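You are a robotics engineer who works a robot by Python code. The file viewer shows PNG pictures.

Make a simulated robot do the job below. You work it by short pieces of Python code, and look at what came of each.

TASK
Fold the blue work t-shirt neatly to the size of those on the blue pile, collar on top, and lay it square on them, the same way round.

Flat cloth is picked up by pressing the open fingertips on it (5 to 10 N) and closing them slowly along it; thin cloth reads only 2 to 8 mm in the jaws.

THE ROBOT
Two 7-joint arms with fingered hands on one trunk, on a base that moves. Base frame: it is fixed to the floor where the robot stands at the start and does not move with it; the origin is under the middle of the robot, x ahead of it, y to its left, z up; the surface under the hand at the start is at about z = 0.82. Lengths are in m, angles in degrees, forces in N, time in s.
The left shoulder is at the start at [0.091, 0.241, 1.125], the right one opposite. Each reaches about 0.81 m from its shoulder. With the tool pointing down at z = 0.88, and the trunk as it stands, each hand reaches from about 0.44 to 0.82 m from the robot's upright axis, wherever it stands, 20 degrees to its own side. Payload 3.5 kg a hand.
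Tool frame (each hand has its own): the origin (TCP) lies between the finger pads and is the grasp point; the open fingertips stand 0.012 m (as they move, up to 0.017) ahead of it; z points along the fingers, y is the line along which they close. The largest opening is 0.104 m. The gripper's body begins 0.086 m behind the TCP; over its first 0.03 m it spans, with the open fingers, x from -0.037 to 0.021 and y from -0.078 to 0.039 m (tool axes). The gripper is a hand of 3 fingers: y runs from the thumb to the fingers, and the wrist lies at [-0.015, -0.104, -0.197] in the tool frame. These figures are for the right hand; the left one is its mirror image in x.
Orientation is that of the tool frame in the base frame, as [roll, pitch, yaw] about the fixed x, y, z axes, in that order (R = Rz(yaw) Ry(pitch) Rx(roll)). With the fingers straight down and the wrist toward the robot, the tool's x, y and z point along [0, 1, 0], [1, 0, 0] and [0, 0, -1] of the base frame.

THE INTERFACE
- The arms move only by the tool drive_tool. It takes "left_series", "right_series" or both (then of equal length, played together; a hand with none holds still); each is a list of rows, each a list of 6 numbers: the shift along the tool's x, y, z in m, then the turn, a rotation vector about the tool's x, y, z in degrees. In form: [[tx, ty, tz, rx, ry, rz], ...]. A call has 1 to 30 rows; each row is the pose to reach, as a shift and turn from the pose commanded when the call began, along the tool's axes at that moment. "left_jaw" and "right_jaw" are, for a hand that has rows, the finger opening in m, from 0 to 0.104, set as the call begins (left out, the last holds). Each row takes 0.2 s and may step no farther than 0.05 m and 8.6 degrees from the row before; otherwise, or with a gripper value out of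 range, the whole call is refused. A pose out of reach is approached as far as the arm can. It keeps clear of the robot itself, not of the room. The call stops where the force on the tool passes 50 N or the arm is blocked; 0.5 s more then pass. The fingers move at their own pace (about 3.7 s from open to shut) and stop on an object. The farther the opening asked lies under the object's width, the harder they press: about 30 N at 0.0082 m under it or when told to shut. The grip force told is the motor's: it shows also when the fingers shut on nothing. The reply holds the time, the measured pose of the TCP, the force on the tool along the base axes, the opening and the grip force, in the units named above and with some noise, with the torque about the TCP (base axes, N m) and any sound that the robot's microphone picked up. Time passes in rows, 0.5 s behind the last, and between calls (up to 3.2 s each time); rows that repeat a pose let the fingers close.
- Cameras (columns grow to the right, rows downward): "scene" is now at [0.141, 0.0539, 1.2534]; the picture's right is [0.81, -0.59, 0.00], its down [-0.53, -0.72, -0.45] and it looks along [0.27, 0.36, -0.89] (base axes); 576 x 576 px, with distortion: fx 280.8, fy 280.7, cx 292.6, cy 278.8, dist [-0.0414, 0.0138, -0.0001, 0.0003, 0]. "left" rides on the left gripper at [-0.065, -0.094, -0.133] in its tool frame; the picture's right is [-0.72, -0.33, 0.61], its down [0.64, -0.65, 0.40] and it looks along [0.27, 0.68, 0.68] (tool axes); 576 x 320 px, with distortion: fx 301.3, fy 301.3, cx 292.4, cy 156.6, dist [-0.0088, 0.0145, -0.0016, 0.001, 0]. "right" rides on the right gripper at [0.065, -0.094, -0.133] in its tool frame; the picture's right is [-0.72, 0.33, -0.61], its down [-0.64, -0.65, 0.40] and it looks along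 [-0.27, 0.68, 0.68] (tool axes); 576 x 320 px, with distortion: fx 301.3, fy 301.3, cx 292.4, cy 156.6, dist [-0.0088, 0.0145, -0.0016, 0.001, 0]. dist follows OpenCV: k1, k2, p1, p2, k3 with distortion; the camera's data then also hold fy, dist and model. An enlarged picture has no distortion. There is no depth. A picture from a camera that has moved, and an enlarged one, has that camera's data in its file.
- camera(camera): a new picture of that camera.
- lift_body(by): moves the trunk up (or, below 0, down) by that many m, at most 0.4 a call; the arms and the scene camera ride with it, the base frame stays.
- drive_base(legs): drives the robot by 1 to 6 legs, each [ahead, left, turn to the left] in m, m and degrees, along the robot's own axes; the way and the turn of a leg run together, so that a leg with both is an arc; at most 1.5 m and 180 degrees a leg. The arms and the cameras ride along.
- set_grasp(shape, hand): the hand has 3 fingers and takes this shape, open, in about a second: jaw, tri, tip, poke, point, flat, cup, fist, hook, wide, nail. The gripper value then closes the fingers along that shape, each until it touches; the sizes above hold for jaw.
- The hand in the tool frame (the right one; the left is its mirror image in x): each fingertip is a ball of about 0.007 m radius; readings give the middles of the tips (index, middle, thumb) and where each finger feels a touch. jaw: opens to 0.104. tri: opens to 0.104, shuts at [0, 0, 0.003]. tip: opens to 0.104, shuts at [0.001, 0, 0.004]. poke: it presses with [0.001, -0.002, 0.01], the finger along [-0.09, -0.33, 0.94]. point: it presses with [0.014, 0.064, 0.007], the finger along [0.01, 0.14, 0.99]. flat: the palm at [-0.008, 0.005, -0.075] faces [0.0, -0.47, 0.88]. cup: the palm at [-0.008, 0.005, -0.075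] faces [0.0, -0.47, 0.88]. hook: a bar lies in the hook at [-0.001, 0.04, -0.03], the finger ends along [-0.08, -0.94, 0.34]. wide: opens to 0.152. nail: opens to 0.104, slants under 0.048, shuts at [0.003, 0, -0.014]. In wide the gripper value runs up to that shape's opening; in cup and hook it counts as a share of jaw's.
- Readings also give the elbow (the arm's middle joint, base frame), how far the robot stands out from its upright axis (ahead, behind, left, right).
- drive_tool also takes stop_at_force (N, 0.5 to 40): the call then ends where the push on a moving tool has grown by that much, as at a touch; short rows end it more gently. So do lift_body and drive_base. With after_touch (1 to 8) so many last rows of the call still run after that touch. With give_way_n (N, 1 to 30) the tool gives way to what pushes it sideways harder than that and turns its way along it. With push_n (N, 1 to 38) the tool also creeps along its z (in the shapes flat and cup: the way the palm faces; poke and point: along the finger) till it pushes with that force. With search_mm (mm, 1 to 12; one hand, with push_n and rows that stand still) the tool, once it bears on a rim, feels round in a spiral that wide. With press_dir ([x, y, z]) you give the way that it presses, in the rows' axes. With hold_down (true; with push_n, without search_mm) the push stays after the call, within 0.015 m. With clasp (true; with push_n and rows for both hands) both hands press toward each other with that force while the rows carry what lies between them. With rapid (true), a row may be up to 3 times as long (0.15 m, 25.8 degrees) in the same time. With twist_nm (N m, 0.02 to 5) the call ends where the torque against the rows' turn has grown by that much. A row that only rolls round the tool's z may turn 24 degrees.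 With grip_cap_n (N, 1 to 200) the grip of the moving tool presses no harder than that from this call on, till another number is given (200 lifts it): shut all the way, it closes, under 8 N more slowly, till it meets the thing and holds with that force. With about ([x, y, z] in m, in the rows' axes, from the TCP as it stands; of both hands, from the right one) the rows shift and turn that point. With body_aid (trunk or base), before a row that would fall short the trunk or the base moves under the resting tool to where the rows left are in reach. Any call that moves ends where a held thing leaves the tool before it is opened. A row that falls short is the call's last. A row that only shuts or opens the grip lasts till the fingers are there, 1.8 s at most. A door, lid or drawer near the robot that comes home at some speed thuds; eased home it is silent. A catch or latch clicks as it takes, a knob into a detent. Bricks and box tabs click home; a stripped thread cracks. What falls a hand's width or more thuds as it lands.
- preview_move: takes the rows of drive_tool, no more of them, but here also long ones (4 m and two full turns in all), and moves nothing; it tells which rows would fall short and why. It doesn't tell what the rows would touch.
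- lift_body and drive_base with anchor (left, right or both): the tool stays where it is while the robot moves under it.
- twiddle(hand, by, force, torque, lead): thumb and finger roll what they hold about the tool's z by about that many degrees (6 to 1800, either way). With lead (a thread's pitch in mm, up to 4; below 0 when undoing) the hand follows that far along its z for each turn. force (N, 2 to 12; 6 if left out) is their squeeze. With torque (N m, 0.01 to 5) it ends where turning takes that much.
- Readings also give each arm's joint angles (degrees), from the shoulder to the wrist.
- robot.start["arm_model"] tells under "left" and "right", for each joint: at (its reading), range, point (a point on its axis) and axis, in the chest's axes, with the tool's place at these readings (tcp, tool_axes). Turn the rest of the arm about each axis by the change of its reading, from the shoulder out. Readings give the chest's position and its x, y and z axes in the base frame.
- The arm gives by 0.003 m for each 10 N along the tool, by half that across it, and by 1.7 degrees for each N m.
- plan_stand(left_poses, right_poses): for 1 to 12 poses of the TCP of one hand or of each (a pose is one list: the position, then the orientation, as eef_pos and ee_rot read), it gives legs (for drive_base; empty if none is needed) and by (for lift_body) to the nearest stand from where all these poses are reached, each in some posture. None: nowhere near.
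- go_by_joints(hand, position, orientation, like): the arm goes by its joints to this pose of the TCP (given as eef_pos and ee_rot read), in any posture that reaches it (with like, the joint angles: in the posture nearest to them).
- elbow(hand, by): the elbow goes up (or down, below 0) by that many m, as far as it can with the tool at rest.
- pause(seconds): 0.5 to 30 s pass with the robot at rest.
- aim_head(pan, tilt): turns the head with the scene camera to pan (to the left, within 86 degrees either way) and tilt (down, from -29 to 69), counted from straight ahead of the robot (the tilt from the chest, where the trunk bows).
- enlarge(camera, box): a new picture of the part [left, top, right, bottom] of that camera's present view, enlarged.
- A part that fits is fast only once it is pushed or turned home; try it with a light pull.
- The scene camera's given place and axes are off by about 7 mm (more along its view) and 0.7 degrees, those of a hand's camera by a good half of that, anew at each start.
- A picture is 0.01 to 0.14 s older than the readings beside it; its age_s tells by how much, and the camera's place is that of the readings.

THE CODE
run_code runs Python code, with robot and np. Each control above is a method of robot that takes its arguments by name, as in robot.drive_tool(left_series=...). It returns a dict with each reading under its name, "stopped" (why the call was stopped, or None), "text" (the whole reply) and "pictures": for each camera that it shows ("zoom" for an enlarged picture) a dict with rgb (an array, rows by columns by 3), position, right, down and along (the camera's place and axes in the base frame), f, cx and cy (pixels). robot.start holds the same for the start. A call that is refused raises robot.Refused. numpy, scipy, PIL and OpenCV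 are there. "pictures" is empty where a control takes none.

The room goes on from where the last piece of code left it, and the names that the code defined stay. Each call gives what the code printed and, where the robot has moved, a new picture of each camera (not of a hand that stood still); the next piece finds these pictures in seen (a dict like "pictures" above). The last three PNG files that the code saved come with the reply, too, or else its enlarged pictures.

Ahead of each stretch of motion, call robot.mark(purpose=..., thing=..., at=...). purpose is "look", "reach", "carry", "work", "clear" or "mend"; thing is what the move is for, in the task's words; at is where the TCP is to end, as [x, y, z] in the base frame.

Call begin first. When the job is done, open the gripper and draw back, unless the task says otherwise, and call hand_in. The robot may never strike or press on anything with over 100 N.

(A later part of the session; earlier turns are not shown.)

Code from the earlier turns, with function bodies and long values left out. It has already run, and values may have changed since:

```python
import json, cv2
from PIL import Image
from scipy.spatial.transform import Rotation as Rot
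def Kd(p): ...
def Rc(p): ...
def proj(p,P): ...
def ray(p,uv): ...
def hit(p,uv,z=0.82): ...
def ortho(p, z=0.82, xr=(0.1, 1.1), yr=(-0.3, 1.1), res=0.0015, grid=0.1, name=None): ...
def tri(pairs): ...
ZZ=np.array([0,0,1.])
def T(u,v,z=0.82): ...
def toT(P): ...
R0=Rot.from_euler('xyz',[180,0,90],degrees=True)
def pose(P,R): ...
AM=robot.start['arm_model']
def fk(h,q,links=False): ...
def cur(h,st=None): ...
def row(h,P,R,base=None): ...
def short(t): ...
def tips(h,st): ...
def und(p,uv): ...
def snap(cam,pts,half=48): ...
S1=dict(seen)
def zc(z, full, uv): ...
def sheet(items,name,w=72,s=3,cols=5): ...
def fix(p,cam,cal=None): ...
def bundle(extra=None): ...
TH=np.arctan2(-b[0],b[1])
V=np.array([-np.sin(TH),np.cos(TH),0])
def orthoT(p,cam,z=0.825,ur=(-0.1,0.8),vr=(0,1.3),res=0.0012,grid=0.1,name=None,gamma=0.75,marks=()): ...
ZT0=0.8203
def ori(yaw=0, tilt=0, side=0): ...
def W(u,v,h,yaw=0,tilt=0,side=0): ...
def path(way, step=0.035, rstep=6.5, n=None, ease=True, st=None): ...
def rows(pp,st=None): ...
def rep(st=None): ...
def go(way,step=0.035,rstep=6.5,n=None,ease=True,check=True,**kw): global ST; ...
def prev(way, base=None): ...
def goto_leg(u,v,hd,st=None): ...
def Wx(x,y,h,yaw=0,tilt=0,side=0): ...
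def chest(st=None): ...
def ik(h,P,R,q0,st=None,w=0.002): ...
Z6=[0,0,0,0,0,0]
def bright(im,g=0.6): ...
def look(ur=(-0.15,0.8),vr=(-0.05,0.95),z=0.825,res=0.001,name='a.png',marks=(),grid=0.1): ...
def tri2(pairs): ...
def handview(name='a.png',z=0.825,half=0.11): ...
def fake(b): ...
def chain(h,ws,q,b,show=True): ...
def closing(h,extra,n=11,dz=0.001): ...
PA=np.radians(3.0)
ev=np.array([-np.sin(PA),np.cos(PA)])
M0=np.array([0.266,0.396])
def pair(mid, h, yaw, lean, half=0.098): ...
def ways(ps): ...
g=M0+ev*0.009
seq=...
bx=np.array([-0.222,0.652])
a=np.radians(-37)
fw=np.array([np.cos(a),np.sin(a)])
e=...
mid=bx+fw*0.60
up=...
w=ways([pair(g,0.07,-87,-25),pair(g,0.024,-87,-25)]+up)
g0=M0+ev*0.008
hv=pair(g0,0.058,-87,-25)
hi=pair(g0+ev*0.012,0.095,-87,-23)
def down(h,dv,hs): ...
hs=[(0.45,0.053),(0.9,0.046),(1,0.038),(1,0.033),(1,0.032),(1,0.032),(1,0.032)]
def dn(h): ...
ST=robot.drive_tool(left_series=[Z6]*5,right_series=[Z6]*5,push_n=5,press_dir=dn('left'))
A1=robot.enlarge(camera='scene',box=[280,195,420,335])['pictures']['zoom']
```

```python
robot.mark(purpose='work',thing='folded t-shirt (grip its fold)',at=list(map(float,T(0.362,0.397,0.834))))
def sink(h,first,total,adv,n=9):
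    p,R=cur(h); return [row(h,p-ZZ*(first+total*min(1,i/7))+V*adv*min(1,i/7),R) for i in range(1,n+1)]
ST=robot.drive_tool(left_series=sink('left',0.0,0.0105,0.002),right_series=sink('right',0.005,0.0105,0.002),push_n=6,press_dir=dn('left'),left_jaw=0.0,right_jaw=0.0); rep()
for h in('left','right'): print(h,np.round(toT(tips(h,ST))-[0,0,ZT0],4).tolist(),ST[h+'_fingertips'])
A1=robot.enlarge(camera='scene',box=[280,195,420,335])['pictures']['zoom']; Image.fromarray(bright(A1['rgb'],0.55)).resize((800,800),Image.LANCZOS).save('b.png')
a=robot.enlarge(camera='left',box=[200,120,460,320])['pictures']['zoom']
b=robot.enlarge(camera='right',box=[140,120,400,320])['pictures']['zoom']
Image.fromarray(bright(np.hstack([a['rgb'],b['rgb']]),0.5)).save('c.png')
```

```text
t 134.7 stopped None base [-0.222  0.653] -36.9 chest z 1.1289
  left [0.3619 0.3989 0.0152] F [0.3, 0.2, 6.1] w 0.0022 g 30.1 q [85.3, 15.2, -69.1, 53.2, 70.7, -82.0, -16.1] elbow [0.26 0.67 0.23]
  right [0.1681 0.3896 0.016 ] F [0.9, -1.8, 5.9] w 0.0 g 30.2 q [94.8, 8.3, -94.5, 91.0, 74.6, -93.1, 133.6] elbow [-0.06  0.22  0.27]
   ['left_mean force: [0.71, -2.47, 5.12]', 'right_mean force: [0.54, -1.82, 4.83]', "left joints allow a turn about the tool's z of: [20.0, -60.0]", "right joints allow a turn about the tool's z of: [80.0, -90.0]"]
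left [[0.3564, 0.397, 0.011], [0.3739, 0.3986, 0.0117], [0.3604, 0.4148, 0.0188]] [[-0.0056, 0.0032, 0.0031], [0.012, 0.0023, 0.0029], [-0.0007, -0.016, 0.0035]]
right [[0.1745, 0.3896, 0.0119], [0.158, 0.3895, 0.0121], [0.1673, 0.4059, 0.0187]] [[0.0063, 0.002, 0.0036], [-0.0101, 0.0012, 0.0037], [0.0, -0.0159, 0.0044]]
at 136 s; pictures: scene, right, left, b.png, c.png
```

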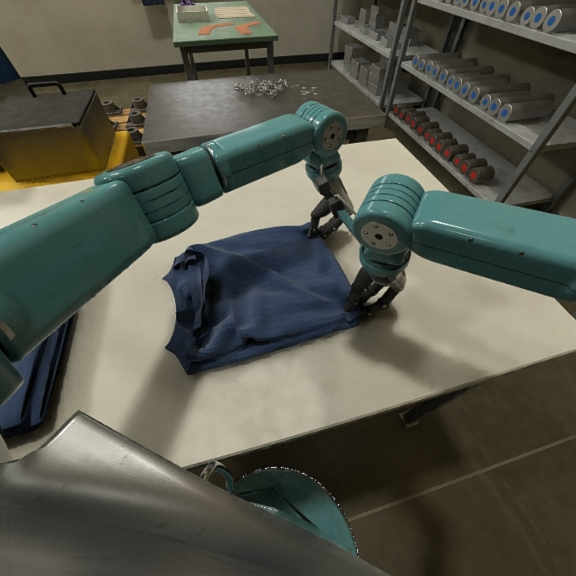

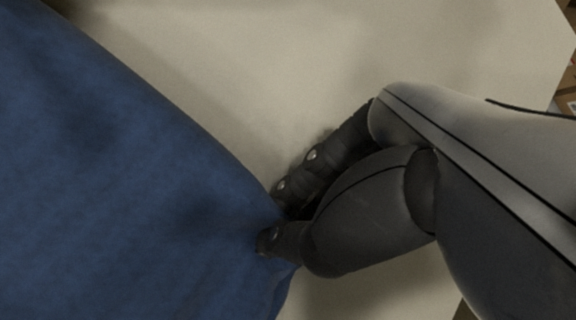

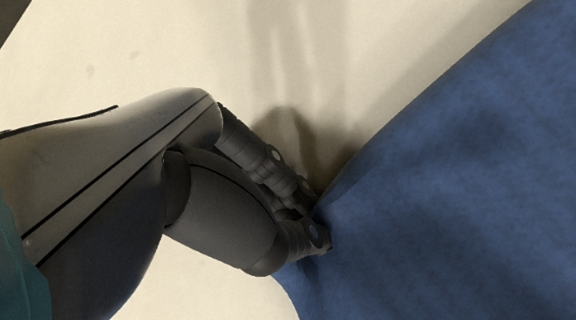

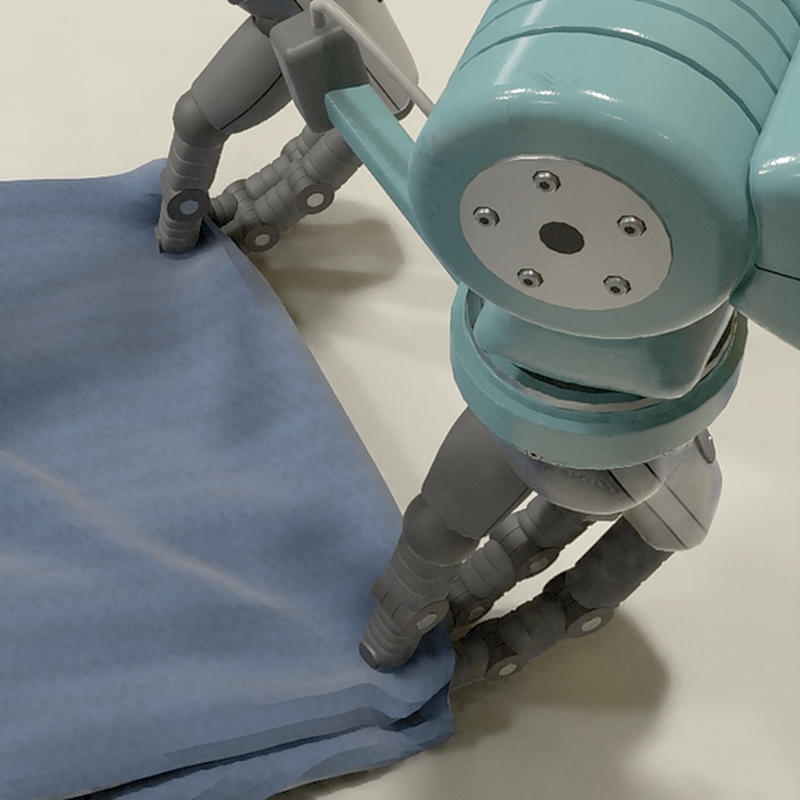

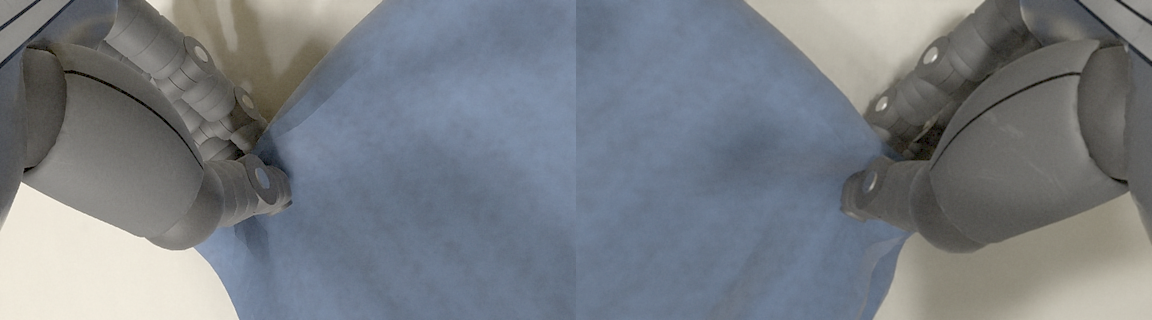

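```python
robot.mark(purpose='carry',thing='folded t-shirt (onto the blue pile)',at=list(map(float,T(0.11,1.124,0.905))))
pl=toT(cur('left')[0])[0]; pr=toT(cur('right')[0])[0]; g=(pl[:2]+pr[:2])/2; HALF=np.linalg.norm(pl[:2]-pr[:2])/2; print(g,HALF,np.degrees(np.arctan2(pl[1]-pr[1],pl[0]-pr[0])))
def pr2(mid,h,yaw,lean): return pair(mid,h,yaw,lean,HALF)
ok=go(ways([pr2(g+ev*0.002,0.035,-87.2,-25),pr2(g+ev*0.012,0.10,-87.2,-23),pr2(g+ev*0.018,0.17,-87,-18)]),step=0.02)
print(ST['left_fingertips'],ST['right_fingertips'])
A1=robot.enlarge(camera='scene',box=[150,120,430,400])['pictures']['zoom']; Image.fromarray(bright(A1['rgb'],0.55)).resize((900,900),Image.LANCZOS).save('b.png')
```

```text
[0.2650055  0.39424416] 0.09697134886140336 2.7409923766576654
t 138.7 stopped None base [-0.222  0.652] -36.9 chest z 1.1274
  left [0.3616 0.4176 0.1678] F [-0.7, -0.7, -1.3] w 0.0 g 30.0 q [95.6, 23.4, -60.3, 67.1, 77.5, -94.3, -10.3] elbow [0.29 0.7  0.29]
  right [0.1672 0.4074 0.1676] F [0.9, -0.3, -0.4] w 0.0 g 29.5 q [119.3, 2.5, -94.0, 90.1, 95.2, -100.9, 135.9] elbow [-0.05  0.25  0.39]
   ["left joints allow a turn about the tool's z of: [40.0, -60.0]", "right joints allow a turn about the tool's z of: [80.0, -230.0]"]
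[[-0.0056, 0.0009, 0.003], [0.0112, 0.0008, 0.0047], [-0.0003, -0.0149, 0.0037]] [[0.0056, 0.0037, 0.0043], [-0.0127, 0.0028, 0.0049], [-0.0004, -0.0139, 0.0041]]
at 139 s; pictures: scene, right, left, b.png
```

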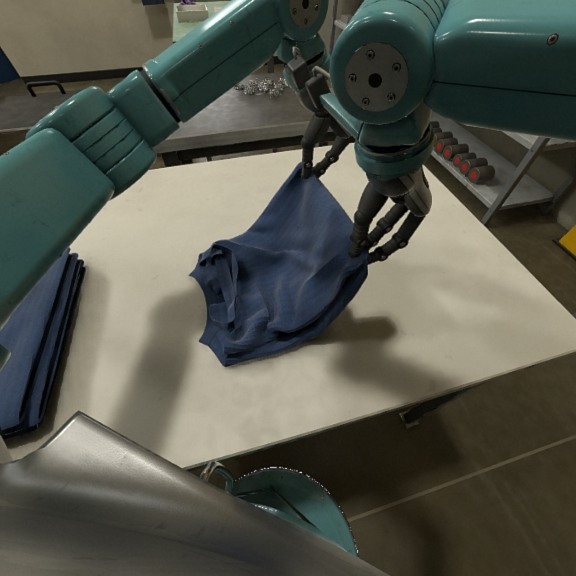

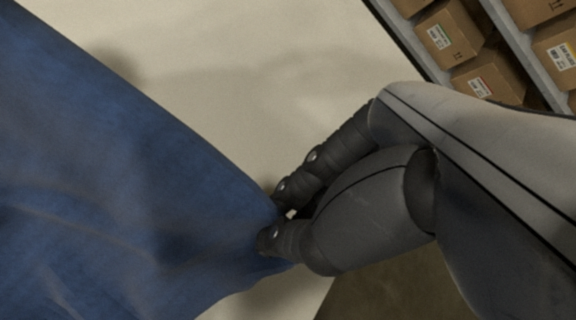

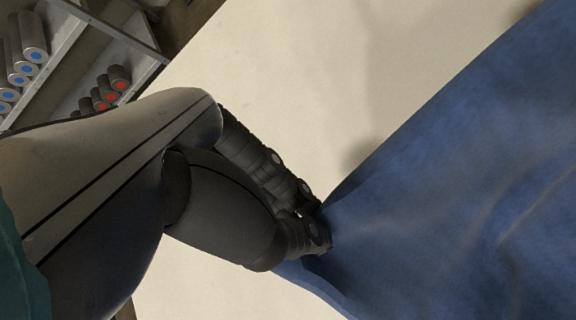

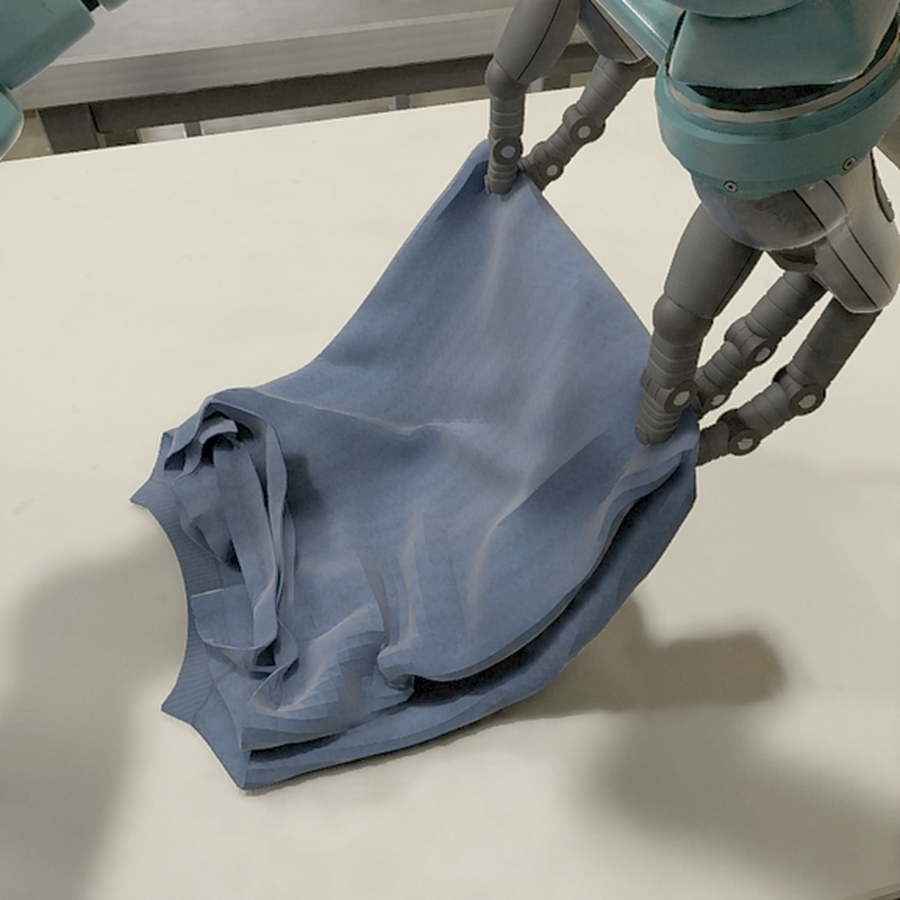

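```python
for zz_ in (0.0,0.3,0.6,0.8):
    print(zz_,np.round(toT(hit(fix(S1['scene'],'scene'),[(45,565),(5,548)],zz_))[:,:2],2).tolist())
print('leg',np.round(toT(hit(fix(S1['scene'],'scene'),[(62,478)],0))[:,:2],2))
b=toT(np.r_[ST['robot x, y, heading'][:2],0])[0][:2]; hd=ST['robot x, y, heading'][2]-np.degrees(TH); fw=np.array([np.cos(np.radians(hd)),np.sin(np.radians(hd))])
mid=b+fw*0.68; print(mid)
ok=go(ways([pr2(g+ev*0.022,0.25,-86,-12),pr2(g+ev*0.018,0.35,-80,-2),pr2((g+mid)/2+[-0.01,0.01],0.42,-60,13),pr2(mid,0.43,hd,24)]),step=0.022,rstep=4.5)
```

```text
0.0 [[-0.18, 1.24], [-0.18, 1.42]]
0.3 [[-0.21, 1.04], [-0.21, 1.17]]
0.6 [[-0.24, 0.84], [-0.24, 0.93]]
0.8 [[-0.26, 0.7], [-0.26, 0.77]]
leg [[0.04 1.42]]
[0.32204284 0.2439334 ]
t 144.3 stopped None base [-0.222  0.652] -36.9 chest z 1.1286
  left [0.3797 0.3217 0.4302] F [-1.8, -1.6, -1.0] w 0.0 g 30.1 q [117.7, 14.1, -61.1, 70.2, 44.8, -86.8, 45.6] elbow [0.25 0.67 0.4 ]
  right [0.263  0.1672 0.4318] F [0.6, 1.2, -1.2] w 0.0 g 30.0 q [138.9, 20.1, -98.3, 71.9, 72.3, -68.0, 57.0] elbow [-0.15  0.21  0.48]
   ["left joints allow a turn about the tool's z of: [70.0, -60.0]", "right joints allow a turn about the tool's z of: [60.0, -70.0]"]
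at 144 s; pictures: scene, right, left
```

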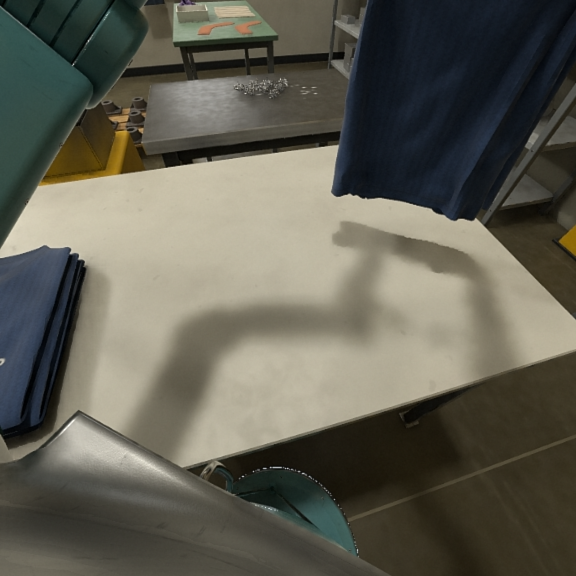

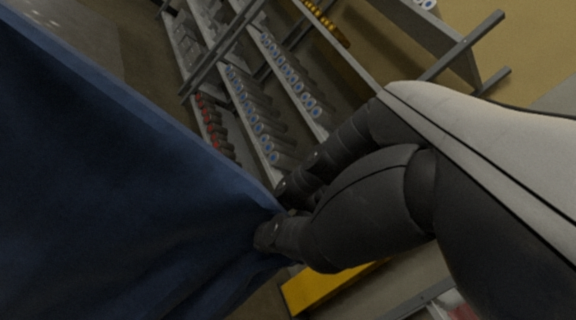

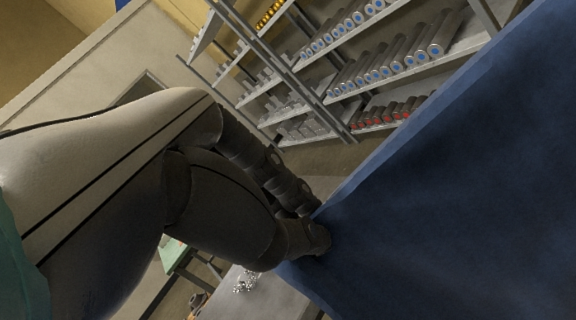

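```python
import glob,os
fs=sorted(glob.glob('*scene*')+glob.glob('*left*.png')); print(len(fs),fs[-60:])
p=seen['scene']; x,y,hh=ST['robot x, y, heading']; rel=Rot.from_euler('z',-hh,degrees=True).apply(p['position']-[x,y,0]); print(rel)
def camat(b,pan,tilt):
    Rz=Rot.from_euler('z',np.degrees(TH)+b[2],degrees=True); q=dict(S1['scene'])
    q['position']=T(b[0],b[1],0)+Rz.apply(rel+[0.003,-0.008,0.002])
    a=np.radians(pan); t=np.radians(tilt)
    al=np.array([np.cos(t)*np.cos(a),np.cos(t)*np.sin(a),-np.sin(t)]); r=np.array([np.sin(a),-np.cos(a),0])
    q['along']=Rz.apply(al); q['right']=Rz.apply(r); q['down']=Rz.apply(np.cross(al,r)); return q
q=camat((-0.301,0.197,-0.2),15,50)
X_,e=tri([(fix(q,'scene'),(46,441)),(fix(S1['scene'],'scene'),(48,566))]); print(toT(X_),e)
Image.fromarray(bright(S1['scene']['rgb'][476:576,0:150],0.4)).resize((900,600),Image.LANCZOS).save('a.png')
```

```text
2 ['o_left.png', 'o_scene.png']
[0.17523509 0.03642723 1.2676    ]
[[-0.18557277  1.21996845  0.0076    ]] [0.0017, 0.0017]
at 144 s; pictures: a.png
```

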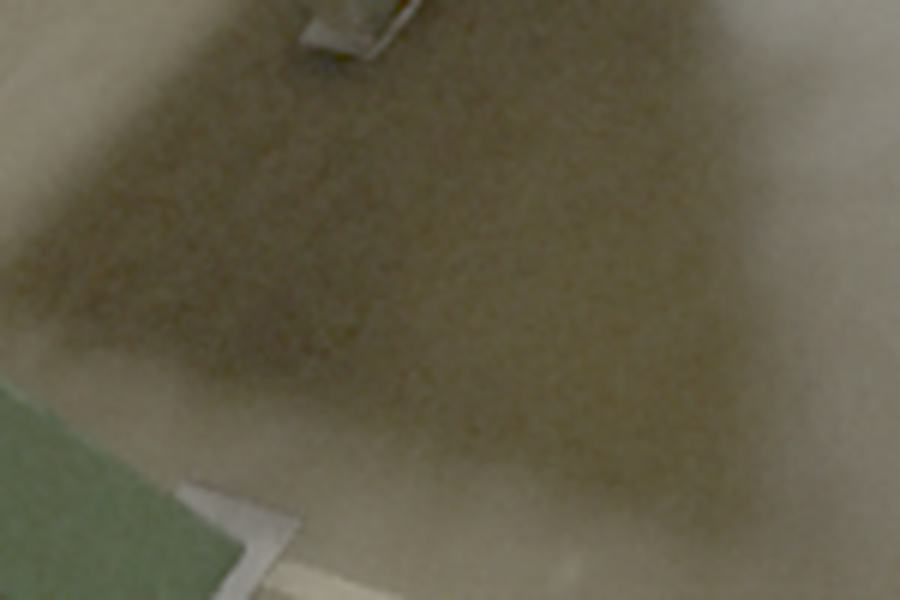

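```python
robot.mark(purpose='look',thing='green post beside the blue pile',at=list(map(float,cur('left')[0])))
ST=robot.aim_head(pan=86,tilt=42)
p=robot.camera(camera='scene')['pictures']['scene']; SP=p
Image.fromarray(bright(p['rgb'],0.55)).resize((1000,1000),Image.LANCZOS).save('a.png')
print(proj(fix(p,'scene'),[T(-0.186,1.22,z) for z in (0,0.4,0.8,1.2)]))
```

```text
[[ 180.15451218  453.41827407]
 [ 144.88817424  413.03118442]
 [  77.86274901  334.55107422]
 [-107.48465202  120.84495552]]
at 146 s; pictures: scene, a.png
```

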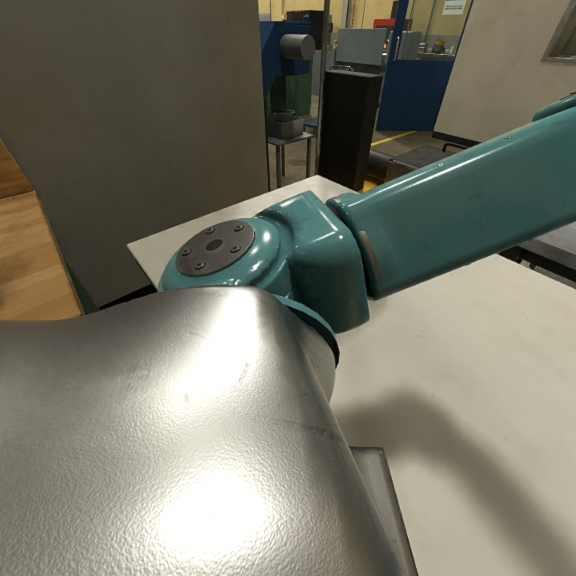

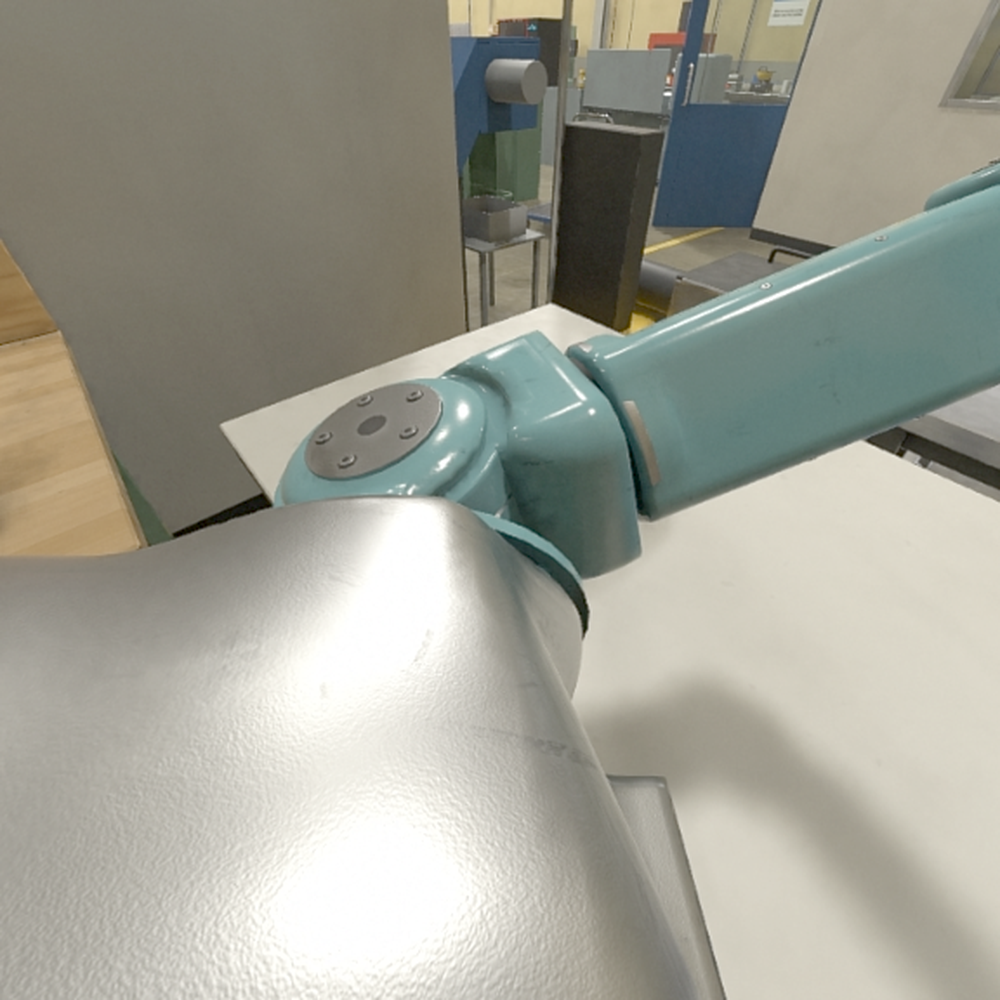

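```python
for z in (0.8,0.85,0.9,0.95):
    print(z,np.round(toT(hit(fix(SP,'scene'),[(34,191),(82,314),(0,198),(0,318)],z))[:,:2],3).tolist())
print('table NL',np.round(toT(hit(fix(SP,'scene'),[(126,245)],0.82)),3),'wall foot',np.round(toT(hit(fix(SP,'scene'),[(100,310),(150,288)],0))[:,:2],2))
print(ST['stands out'])
PC=1.026
ql,qr=np.array(ST['left_joint angles']),np.array(ST['right_joint angles'])
def margin(h,q):
    lo,hi=np.array(AM[h]['range']).T; return np.minimum(q-lo,hi-q).min()
def test(b,ps,ql,qr,show=True):
    f=fake(b); out=[]
    for p_ in ps:
        ql,e1,el=ik('left',*p_['left'],ql,st=f); qr,e2,er=ik('right',*p_['right'],qr,st=f)
        if show: print('   err',e1,e2,'marg',round(margin('left',ql)),round(margin('right',qr)),'elbowL',el,'q4',ql[3],qr[3],'q2',ql[1],qr[1])
    return ql,qr
for b1,b2 in (((-0.2,0.85,15),(-0.38,0.80,15)),((-0.2,0.82,22),(-0.36,0.74,22)),((-0.2,0.78,30),(-0.34,0.68,30))):
    print(b1,b2)
    a_,b_=test(b1,[pr2((0.48,PC),0.42,0,25),pr2((0.41,PC),0.28,0,32)],ql,qr)
    test(b2,[pr2((0.27,PC),0.22,0,38),pr2((0.11,PC),0.085,0,45)],a_,b_)
```

```text
0.8 [[-0.173, 2.125], [-0.166, 1.278], [-0.281, 2.138], [-0.312, 1.385]]
0.85 [[-0.163, 1.972], [-0.156, 1.213], [-0.26, 1.984], [-0.287, 1.31]]
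0.9 [[-0.152, 1.819], [-0.147, 1.149], [-0.238, 1.829], [-0.262, 1.234]]
0.95 [[-0.142, 1.666], [-0.137, 1.085], [-0.216, 1.675], [-0.237, 1.159]]
table NL [[-0.008  1.456  0.82 ]] wall foot [[-0.23  2.27]
 [ 0.08  2.26]]
[0.71, 0.24, 0.37, 0.39]
(-0.2, 0.85, 15) (-0.38, 0.8, 15)
   err 0.0 0.0 marg 36 30 elbowL [0.09 1.22 0.39] q4 56.1 69.0 q2 12.7 12.5
   err 0.0 0.0 marg 40 26 elbowL [0.04 1.31 0.26] q4 104.1 107.0 q2 33.2 18.4
   err 0.0 0.0 marg 47 29 elbowL [-0.16  1.27  0.22] q4 96.7 93.9 q2 36.8 7.6
   err 0.0 0.0 marg 16 0 elbowL [-0.33  1.31  0.14] q4 128.1 110.2 q2 54.9 -13.7
(-0.2, 0.82, 22) (-0.36, 0.74, 22)
   err 0.0 0.0 marg 23 29 elbowL [0.07 1.16 0.41] q4 36.1 73.3 q2 0.3 17.8
   err 0.0 0.0 marg 47 22 elbowL [0.02 1.28 0.25] q4 94.6 109.3 q2 23.7 22.2
   err 0.0 0.0 marg 55 23 elbowL [-0.18  1.22  0.21] q4 88.9 92.8 q2 31.6 6.1
   err 0.0 0.0 marg 23 0 elbowL [-0.37  1.21  0.09] q4 121.2 104.0 q2 44.1 -18.8
(-0.2, 0.78, 30) (-0.34, 0.68, 30)
   err 12.7 0.0 marg 9 27 elbowL [0.03 1.09 0.43] q4 11.4 76.1 q2 -13.6 22.6
   err 54.1 0.0 marg 0 17 elbowL [0.04 1.09 0.4 ] q4 2.0 110.4 q2 -14.5 25.9
   err 51.1 0.0 marg 0 17 elbowL [-0.11  1.06  0.34] q4 2.0 91.0 q2 -2.1 6.0
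   err 99.9 0.0 marg 0 0 elbowL [-0.18  1.14  0.2 ] q4 2.0 97.1 q2 14.2 -21.3
at 146 s; pictures: none, as the robot has not moved
```

```python
def fake(b):
    P=T(b[0],b[1],0); Rz=Rot.from_euler('z',np.degrees(TH)+b[2],degrees=True)
    up=b[3] if len(b)>3 else 0; pit=max(0,11.4-55*up)
    A=(Rz*Rot.from_euler('y',pit,degrees=True)).as_matrix()
    return {'chest position':P+Rz.apply([0.36*np.sin(np.radians(pit)),0,1.129+up]),'chest axes':A.T}
for b1,b2 in (((-0.17,0.85,10,0.15),(-0.30,0.85,10,0.15)),((-0.17,0.83,15,0.15),(-0.30,0.80,15,0.15)),((-0.17,0.83,15,0.2),(-0.28,0.80,15,0.2)),((-0.2,0.85,10,0.2),(-0.2,0.85,10,0.2)),((-0.24,0.85,10,0.2),(-0.24,0.85,10,0.2))):
    print(b1,b2)
    a_,b_=test(b1,[pr2((0.46,PC),0.42,0,28),pr2((0.39,PC),0.28,0,32)],ql,qr)
    test(b2,[pr2((0.26,PC),0.2,0,36),pr2((0.11,PC),0.085,0,40),pr2((0.05,PC),0.10,0,35)],a_,b_)
# which stands does the robot itself find free near the pile?
for P_ in ([pr2((0.3,PC),0.2,0,30)],[pr2((0.45,PC),0.42,0,28)],[pr2((0.11,PC),0.085,0,40)],[pr2((0.45,PC),0.42,0,28),pr2((0.11,PC),0.085,0,40)]):
    r=robot.plan_stand(left_poses=[pose(*p_['left']) for p_ in P_],right_poses=[pose(*p_['right']) for p_ in P_])
    if r['legs'] is not None:
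        x,y,hh=ST['robot x, y, heading']; Pb=np.array([x,y,0.])
        for l in r['legs']:
            Pb=Pb+Rot.from_euler('z',hh,degrees=True).apply([l[0],l[1],0]); hh+=l[2]
        print(r['legs'],r['by'],np.round(toT(Pb)[0,:2],3),round(hh-np.degrees(TH),1))
    else: print(None)
```

```text
(-0.17, 0.85, 10, 0.15) (-0.3, 0.85, 10, 0.15)
   err 0.0 0.0 marg 54 32 elbowL [0.06 1.29 0.45] q4 87.7 81.8 q2 34.8 8.5
   err 0.0 0.0 marg 33 28 elbowL [-0.01  1.33  0.36] q4 110.6 100.5 q2 46.7 6.3
   err 0.0 0.0 marg 39 21 elbowL [-0.16  1.32  0.31] q4 105.2 94.8 q2 44.5 1.8
   err 0.0 0.0 marg 28 1 elbowL [-0.26  1.33  0.28] q4 115.8 96.4 q2 54.7 -10.9
   err 0.0 0.6 marg 15 0 elbowL [-0.29  1.36  0.31] q4 129.1 106.0 q2 62.9 -23.0
(-0.17, 0.83, 15, 0.15) (-0.3, 0.8, 15, 0.15)
   err 0.0 0.0 marg 52 35 elbowL [0.04 1.26 0.45] q4 80.0 84.2 q2 28.5 11.6
   err 0.0 0.0 marg 40 25 elbowL [-0.03  1.3   0.35] q4 104.3 101.8 q2 40.8 8.4
   err 0.0 0.0 marg 46 22 elbowL [-0.19  1.27  0.3 ] q4 97.5 89.3 q2 41.6 -1.1
   err 0.0 0.0 marg 34 2 elbowL [-0.34  1.25  0.24] q4 110.2 88.9 q2 47.4 -14.9
   err 0.0 1.4 marg 20 0 elbowL [-0.37  1.29  0.28] q4 123.8 98.1 q2 58.6 -23.0
(-0.17, 0.83, 15, 0.2) (-0.28, 0.8, 15, 0.2)
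   err 0.0 0.0 marg 51 33 elbowL [0.03 1.25 0.48] q4 76.2 81.3 q2 27.6 10.2
   err 0.0 0.0 marg 48 26 elbowL [-0.04  1.28  0.38] q4 96.5 94.6 q2 37.7 6.6
   err 0.0 0.0 marg 52 20 elbowL [-0.2   1.25  0.33] q4 91.6 82.3 q2 38.6 -3.5
   err 0.0 0.0 marg 44 6 elbowL [-0.32  1.25  0.29] q4 99.6 76.6 q2 46.4 -16.4
   err 0.0 0.0 marg 30 0 elbowL [-0.36  1.28  0.33] q4 113.7 86.9 q2 57.2 -20.3
(-0.2, 0.85, 10, 0.2) (-0.2, 0.85, 10, 0.2)
   err 0.0 0.0 marg 52 28 elbowL [0.03 1.26 0.48] q4 73.8 69.9 q2 28.8 5.1
   err 0.0 0.0 marg 49 27 elbowL [-0.03  1.29  0.38] q4 94.8 86.8 q2 38.8 4.7
   err 0.0 0.0 marg 27 11 elbowL [-0.14  1.33  0.34] q4 117.0 101.1 q2 51.6 -2.6
   err 0.0 0.0 marg 30 0 elbowL [-0.22  1.33  0.33] q4 114.1 89.5 q2 57.1 -0.9
   err 0.0 0.0 marg 19 0 elbowL [-0.25  1.35  0.35] q4 125.2 97.1 q2 64.6 0.7
(-0.24, 0.85, 10, 0.2) (-0.24, 0.85, 10, 0.2)
   err 0.0 0.0 marg 43 24 elbowL [0.01 1.22 0.49] q4 56.6 54.8 q2 20.3 0.9
   err 0.0 0.0 marg 55 27 elbowL [-0.05  1.27  0.38] q4 82.7 76.7 q2 31.6 3.9
   err 0.0 0.0 marg 35 19 elbowL [-0.17  1.3   0.31] q4 108.7 95.3 q2 43.8 -0.3
   err 0.0 0.0 marg 34 0 elbowL [-0.27  1.31  0.3 ] q4 110.2 87.8 q2 51.7 -4.8
   err 0.0 0.0 marg 22 0 elbowL [-0.29  1.34  0.34] q4 122.5 96.9 q2 60.0 1.3
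[[-0.15, 0.15, 0.0], [0.0, 0.0, 30.0]] 0.0 [-0.251  0.863] -6.9
[[-0.075, 0.3, 0.0], [0.0, 0.0, 15.0]] 0.1 [-0.101  0.937] -21.9
[[-0.225, 0.15, 0.0]] 0.1 [-0.311  0.908] -36.9
[[-0.15, 0.225, 0.0], [0.0, 0.0, 30.0]] 0.2 [-0.206  0.922] -6.9
at 146 s; pictures: scene
```

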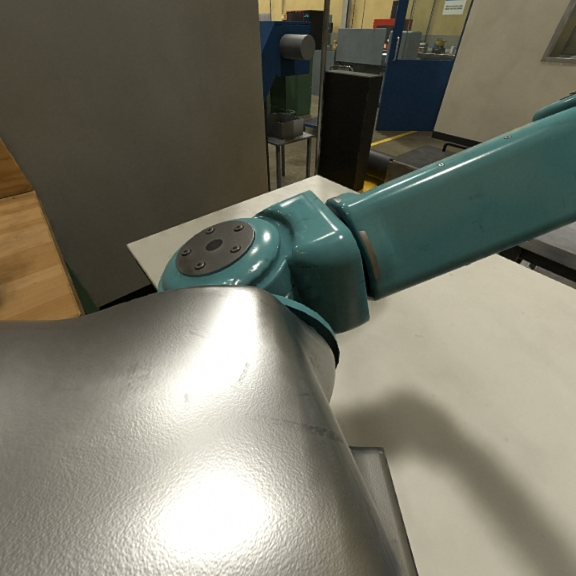

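```python
robot.mark(purpose='carry',thing='folded t-shirt (onto the blue pile)',at=list(map(float,T(0.11,1.124,0.905))))
ST=robot.aim_head(pan=12,tilt=52)
ST=robot.lift_body(by=0.2,anchor='both'); rep(); print(ST['chest position'],ST['chest axes'])
ST=robot.drive_base(legs=[goto_leg(-0.225,0.865,8)]); rep(); print(ST['stands out'])
```

```text
t 151.7 stopped None base [-0.222  0.652] -36.9 chest z 1.3297
  left [0.3795 0.3215 0.4295] F [-1.1, -2.1, -1.3] w 0.0 g 30.4 q [89.6, 19.4, -73.4, 77.3, 32.2, -69.4, 59.4] elbow [0.24 0.71 0.5 ]
  right [0.2628 0.1673 0.4306] F [0.8, 1.0, -1.0] w 0.0 g 29.9 q [113.1, 21.0, -111.0, 79.2, 50.2, -53.5, 79.6] elbow [-0.16  0.21  0.6 ]
[-0.0329, 0.4423, 1.3297] [[0.8772, -0.4776, -0.0498], [0.4782, 0.8783, 0.0], [0.0437, -0.0238, 0.9988]]
t 154.6 stopped None base [-0.225  0.871] 8.4 chest z 1.3296
  left [0.4385 1.0542 0.4297] F [0.3, -2.4, -0.7] w 0.0 g 30.4 q [89.7, 19.2, -73.5, 77.2, 32.0, -69.8, 59.7] elbow [0.06 1.23 0.5 ]
  right [0.465  0.863  0.4317] F [-0.1, 1.2, -0.4] w 0.0 g 29.6 q [113.2, 21.0, -110.9, 79.2, 50.3, -53.6, 79.5] elbow [0.14 0.59 0.6 ]
[0.71, 0.24, 0.39, 0.4]
at 155 s; pictures: scene, right, left
```

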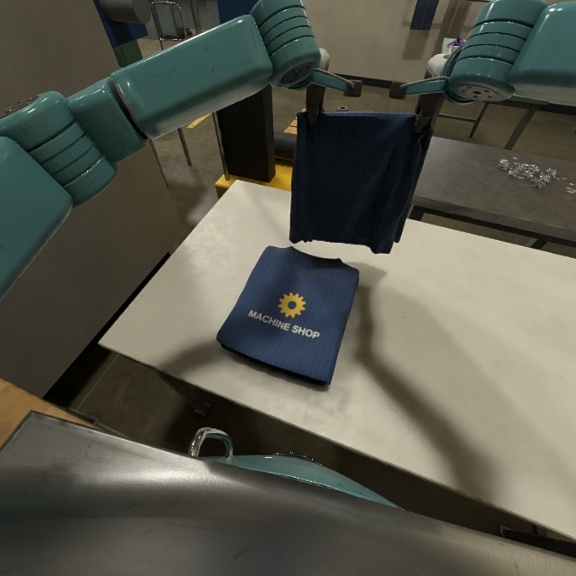

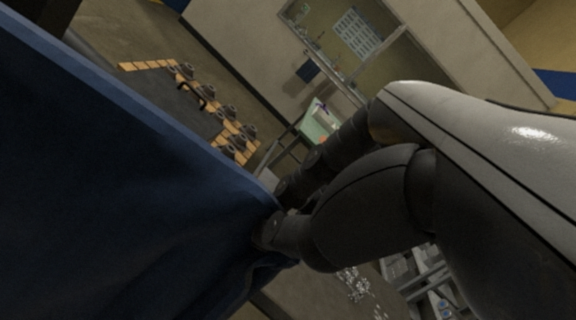

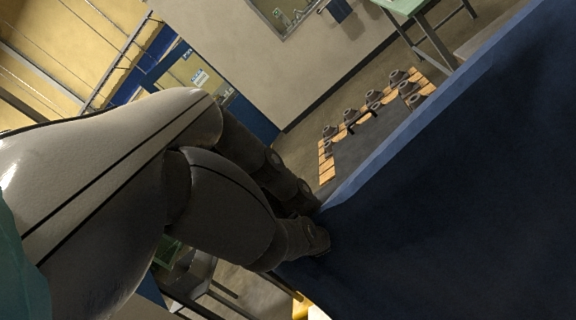

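```python
PZ=robot.enlarge(camera='scene',box=[205,228,375,398])['pictures']['zoom']
HZ=robot.enlarge(camera='scene',box=[275,85,455,265])['pictures']['zoom']
orthoT(PZ,'scene',0.875,(0.0,0.5),(0.8,1.25),0.0006,0.05,'a.png')
im=bright(HZ['rgb'],0.45)
for h in('left','right'):
    for P in tips(h,ST): cv2.drawMarker(im,tuple(int(a) for a in proj(fix(HZ,'scene'),P)[0]),(0,255,0),cv2.MARKER_CROSS,7,1)
Image.fromarray(im).resize((1152,1152),Image.LANCZOS).save('b.png')
Image.fromarray(bright(PZ['rgb'],0.6)).resize((1152,1152),Image.LANCZOS).save('c.png')
print('table NL/FL',np.round(toT(hit(fix(seen['scene'],'scene'),[(98,343),(238,180)],0.8203)),3))
```

```text
table NL/FL [[-0.005  1.455  0.82 ]
 [ 0.753  1.452  0.82 ]]
at 156 s; pictures: a.png, b.png, c.png
```

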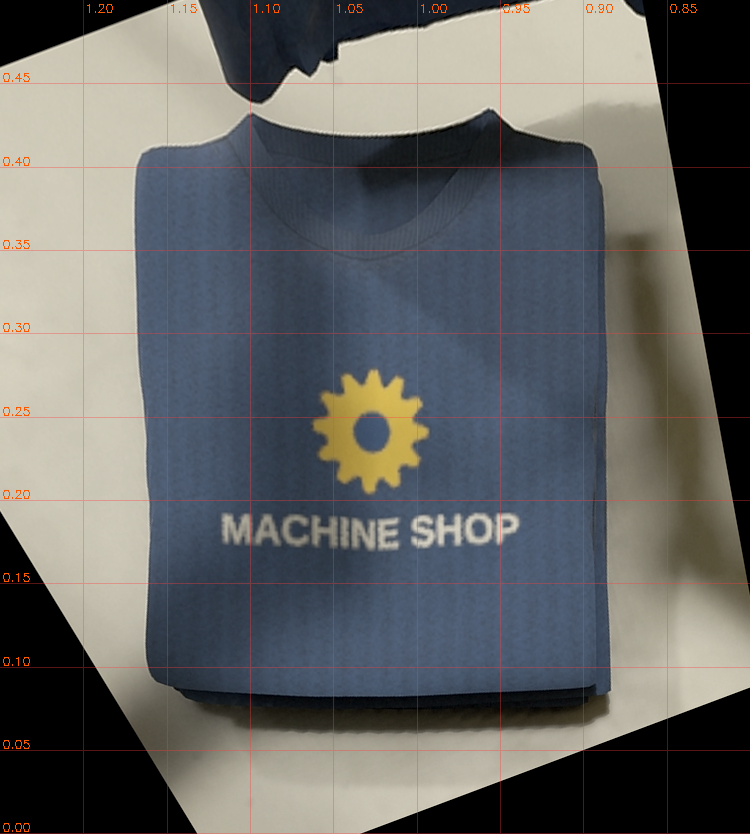

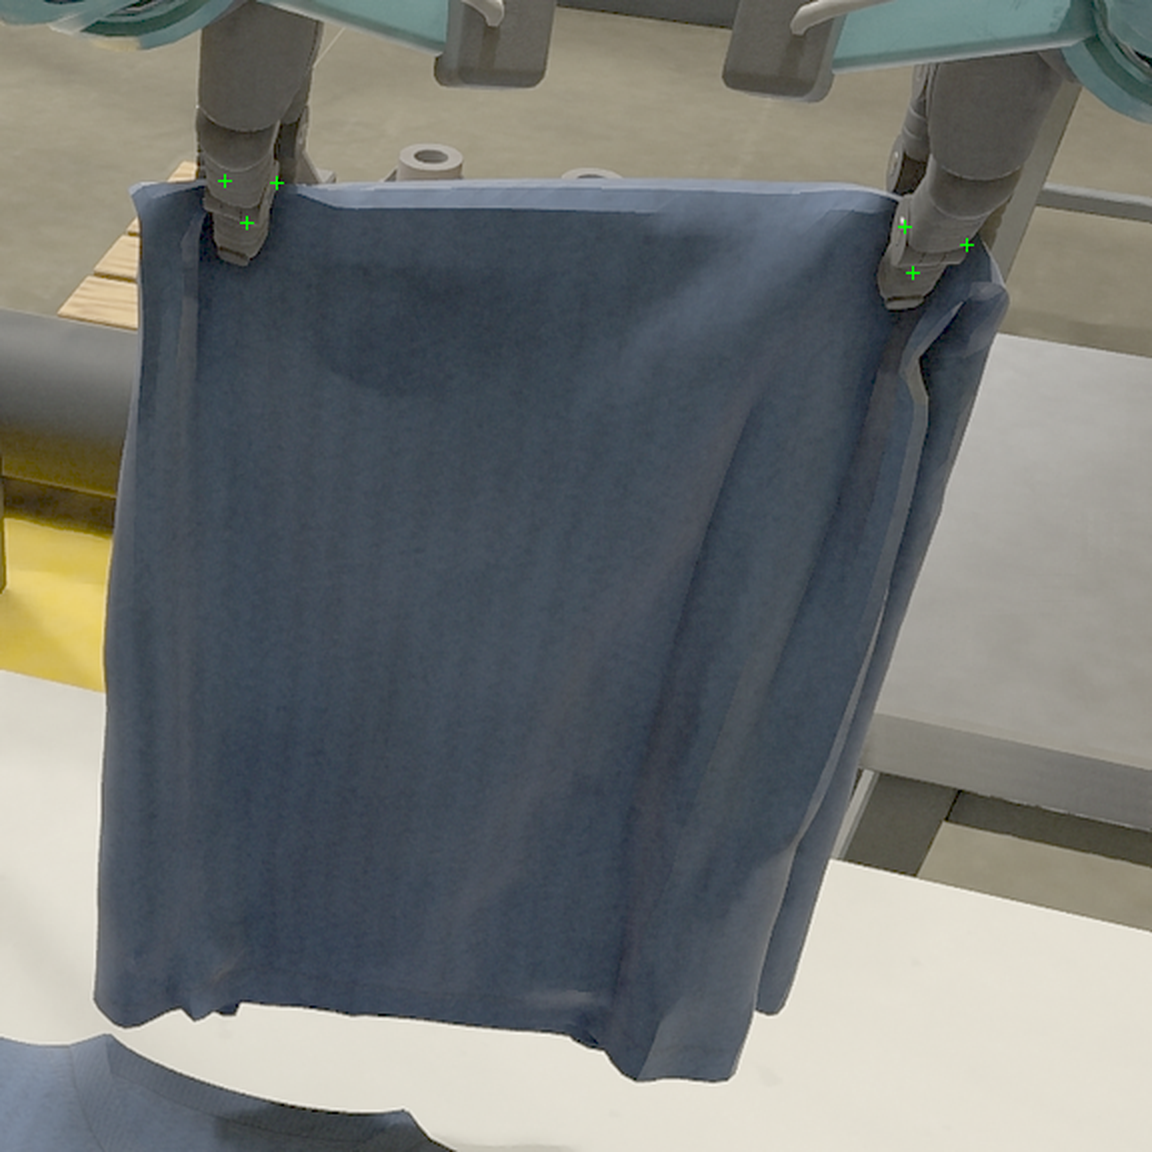

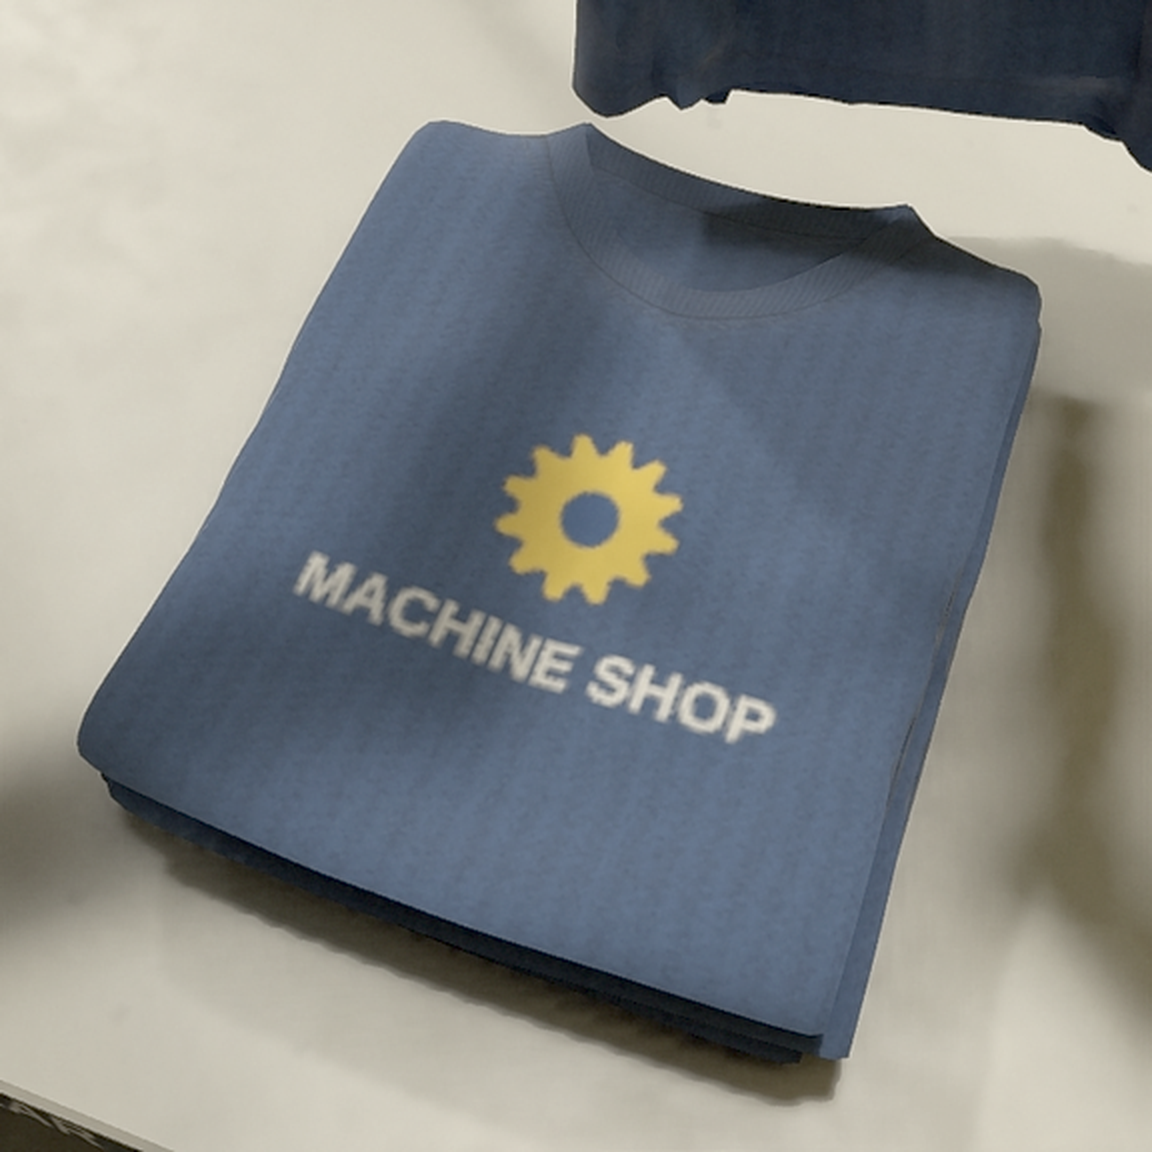

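```python
pl=cur('left')[0]; pr=cur('right')[0]; m=(pl+pr)/2; el=(pl-pr); el[2]=0; el/=np.linalg.norm(el); ef=np.array([el[1],-el[0],0])
q=fix(HZ,'scene')
def onplane(uv,off):
    d=ray(q,[np.array(uv)/2])[0]; t=((m+ef*off-q['position'])@ef)/(d@ef); P=q['position']+t*d-m; return np.round([P@el,P[2]],3).tolist()
for nm,uv,off in [('thumbL',(238,238),-0.012),('thumbR',(906,283),-0.012),('topL',(131,188),0),('topmid',(560,183),0),('topR',(1008,290),0),('midL',(105,650),0.005),('midR',(900,640),0.012),('hemL',(100,1010),-0.005),('hemmid',(430,1020),-0.005),('hemR',(733,1078),-0.005),('shoulderR',(780,1012),0.02)]:
    print(nm,onplane(uv,off))
print([np.round([(P-m)@el,(P-m)@ef,(P-m)[2]],3).tolist() for h in('left','right') for P in tips(h,ST)])
PC=1.028
for ln in (30,40,50):
    print(ln,end=' '); prev(ways([pr2((0.48,PC),0.425,0,26),pr2((0.44,PC),0.33,0,28),pr2((0.33,PC),0.22,0,30),pr2((0.2,PC),0.135,0,(30+ln)/2),pr2((0.10,PC),0.09,0,ln),pr2((0.05,PC),0.10,0,ln),pr2((0.03,PC),0.17,0,ln-15)]))
```

```text
thumbL [0.1, -0.015]
thumbR [-0.092, -0.009]
topL [0.136, -0.009]
topmid [0.009, 0.004]
topR [-0.122, -0.013]
midL [0.145, -0.174]
midR [-0.135, -0.133]
hemL [0.145, -0.357]
hemmid [-0.003, -0.33]
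hemR [-0.135, -0.336]
shoulderR [-0.149, -0.317]
[[0.091, 0.001, -0.004], [0.107, 0.003, -0.005], [0.097, -0.012, -0.01], [-0.09, 0.006, -0.001], [-0.108, 0.003, -0.003], [-0.094, -0.009, -0.007]]
30 ['left hand would fall short: row 7 (row 7: joint 4 at its end (1 is at the shoulder); short by 0.027 m and 5.0 degrees; the last pose is in reach with the trunk moved by 0.05 m; with body_aid the robot looks for a place from which the rows are in reach)', "right hand would fall short: row 5, 6, 7 (row 5: the arm would meet the robot's body; short by 0.017 m and 0.0 degrees; the last pose is in reach with the trunk moved by 0.2 m; with body_aid the robot looks for a place from which the rows are in reach)"]
40 ['left hand would fall short: row 7 (row 7: joint 4 at its end (1 is at the shoulder); short by 0.013 m and 3.0 degrees; the last pose is in reach with the trunk moved by 0.05 m; with body_aid the robot looks for a place from which the rows are in reach)', "right hand would fall short: row 6, 7 (row 6: the arm would meet the robot's body; short by 0.037 m and 0.0 degrees; no clear posture reaches the last pose from here; it does with the base -0.071 m ahead and 0.071 to the left and the trunk moved by 0.15; with body_aid the robot looks for a place from which the rows are in reach)"]
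50 ["right hand would fall short: row 6, 7 (row 6: the arm would meet the robot's body; short by 0.026 m and 0.0 degrees; no clear posture reaches the last pose from here; it does with the base -0.071 m ahead and 0.071 to the left and the trunk moved by 0.15; with body_aid the robot looks for a place from which the rows are in reach)"]
at 156 s; pictures: scene
```

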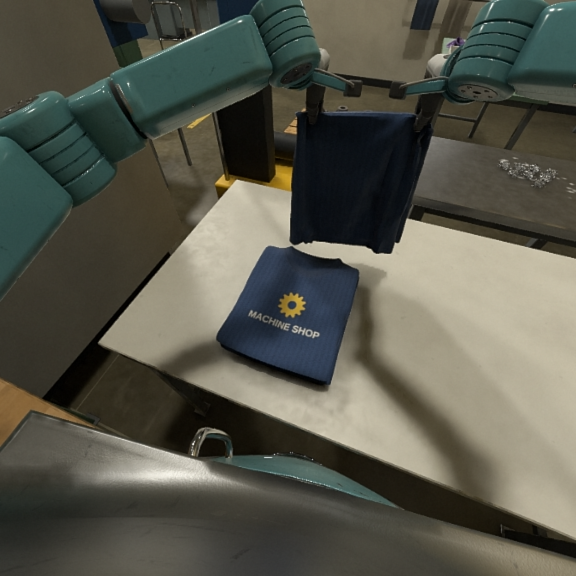

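```python
PC=1.027
for b in ((-0.32,0.868,8.4),(-0.35,0.868,8.4)):
    prev(ways([pr2((0.3,PC),0.25,0,30),pr2((0.22,PC),0.19,0,32),pr2((0.15,PC),0.13,0,34),pr2((0.10,PC),0.09,0,36),pr2((0.06,PC),0.105,0,36),pr2((0.05,PC),0.18,0,25)]),base=b)
ok=go(ways([pr2((0.478,1.005),0.428,3,25),pr2((0.482,PC),0.405,0,26),pr2((0.47,PC),0.375,0,27),pr2((0.43,PC),0.33,0,28),pr2((0.375,PC),0.26,0,30),pr2((0.33,PC),0.195,0,32)]),step=0.017,rstep=4)
PZ=robot.enlarge(camera='scene',box=[195,170,425,400])['pictures']['zoom']
Image.fromarray(bright(PZ['rgb'],0.55)).resize((900,900),Image.LANCZOS).save('c.png')
```

```text
["right hand would fall short: row 6 (row 6: the arm would meet the robot's body; short by 0.032 m and 5.0 degrees; the last pose is in reach with the trunk moved by 0.05 m; with body_aid the robot looks for a place from which the rows are in reach)"]
['every row is in reach']
t 161.2 stopped None base [-0.225  0.871] 8.4 chest z 1.3298
  left [0.33   1.1235 0.195 ] F [0.4, -2.5, -0.5] w 0.0 g 29.9 q [49.6, 43.4, -71.5, 102.1, -9.2, -47.9, 78.7] elbow [-0.07  1.32  0.35]
  right [0.3302 0.9295 0.1944] F [-0.4, 1.1, -0.7] w 0.0 g 30.2 q [82.1, 6.9, -116.5, 91.0, 9.8, -87.1, 117.7] elbow [0.14 0.67 0.44]
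   ["left joints allow a turn about the tool's z of: [320.0, -190.0]", "right joints allow a turn about the tool's z of: [110.0, -200.0]"]
at 161 s; pictures: scene, right, left, c.png
```

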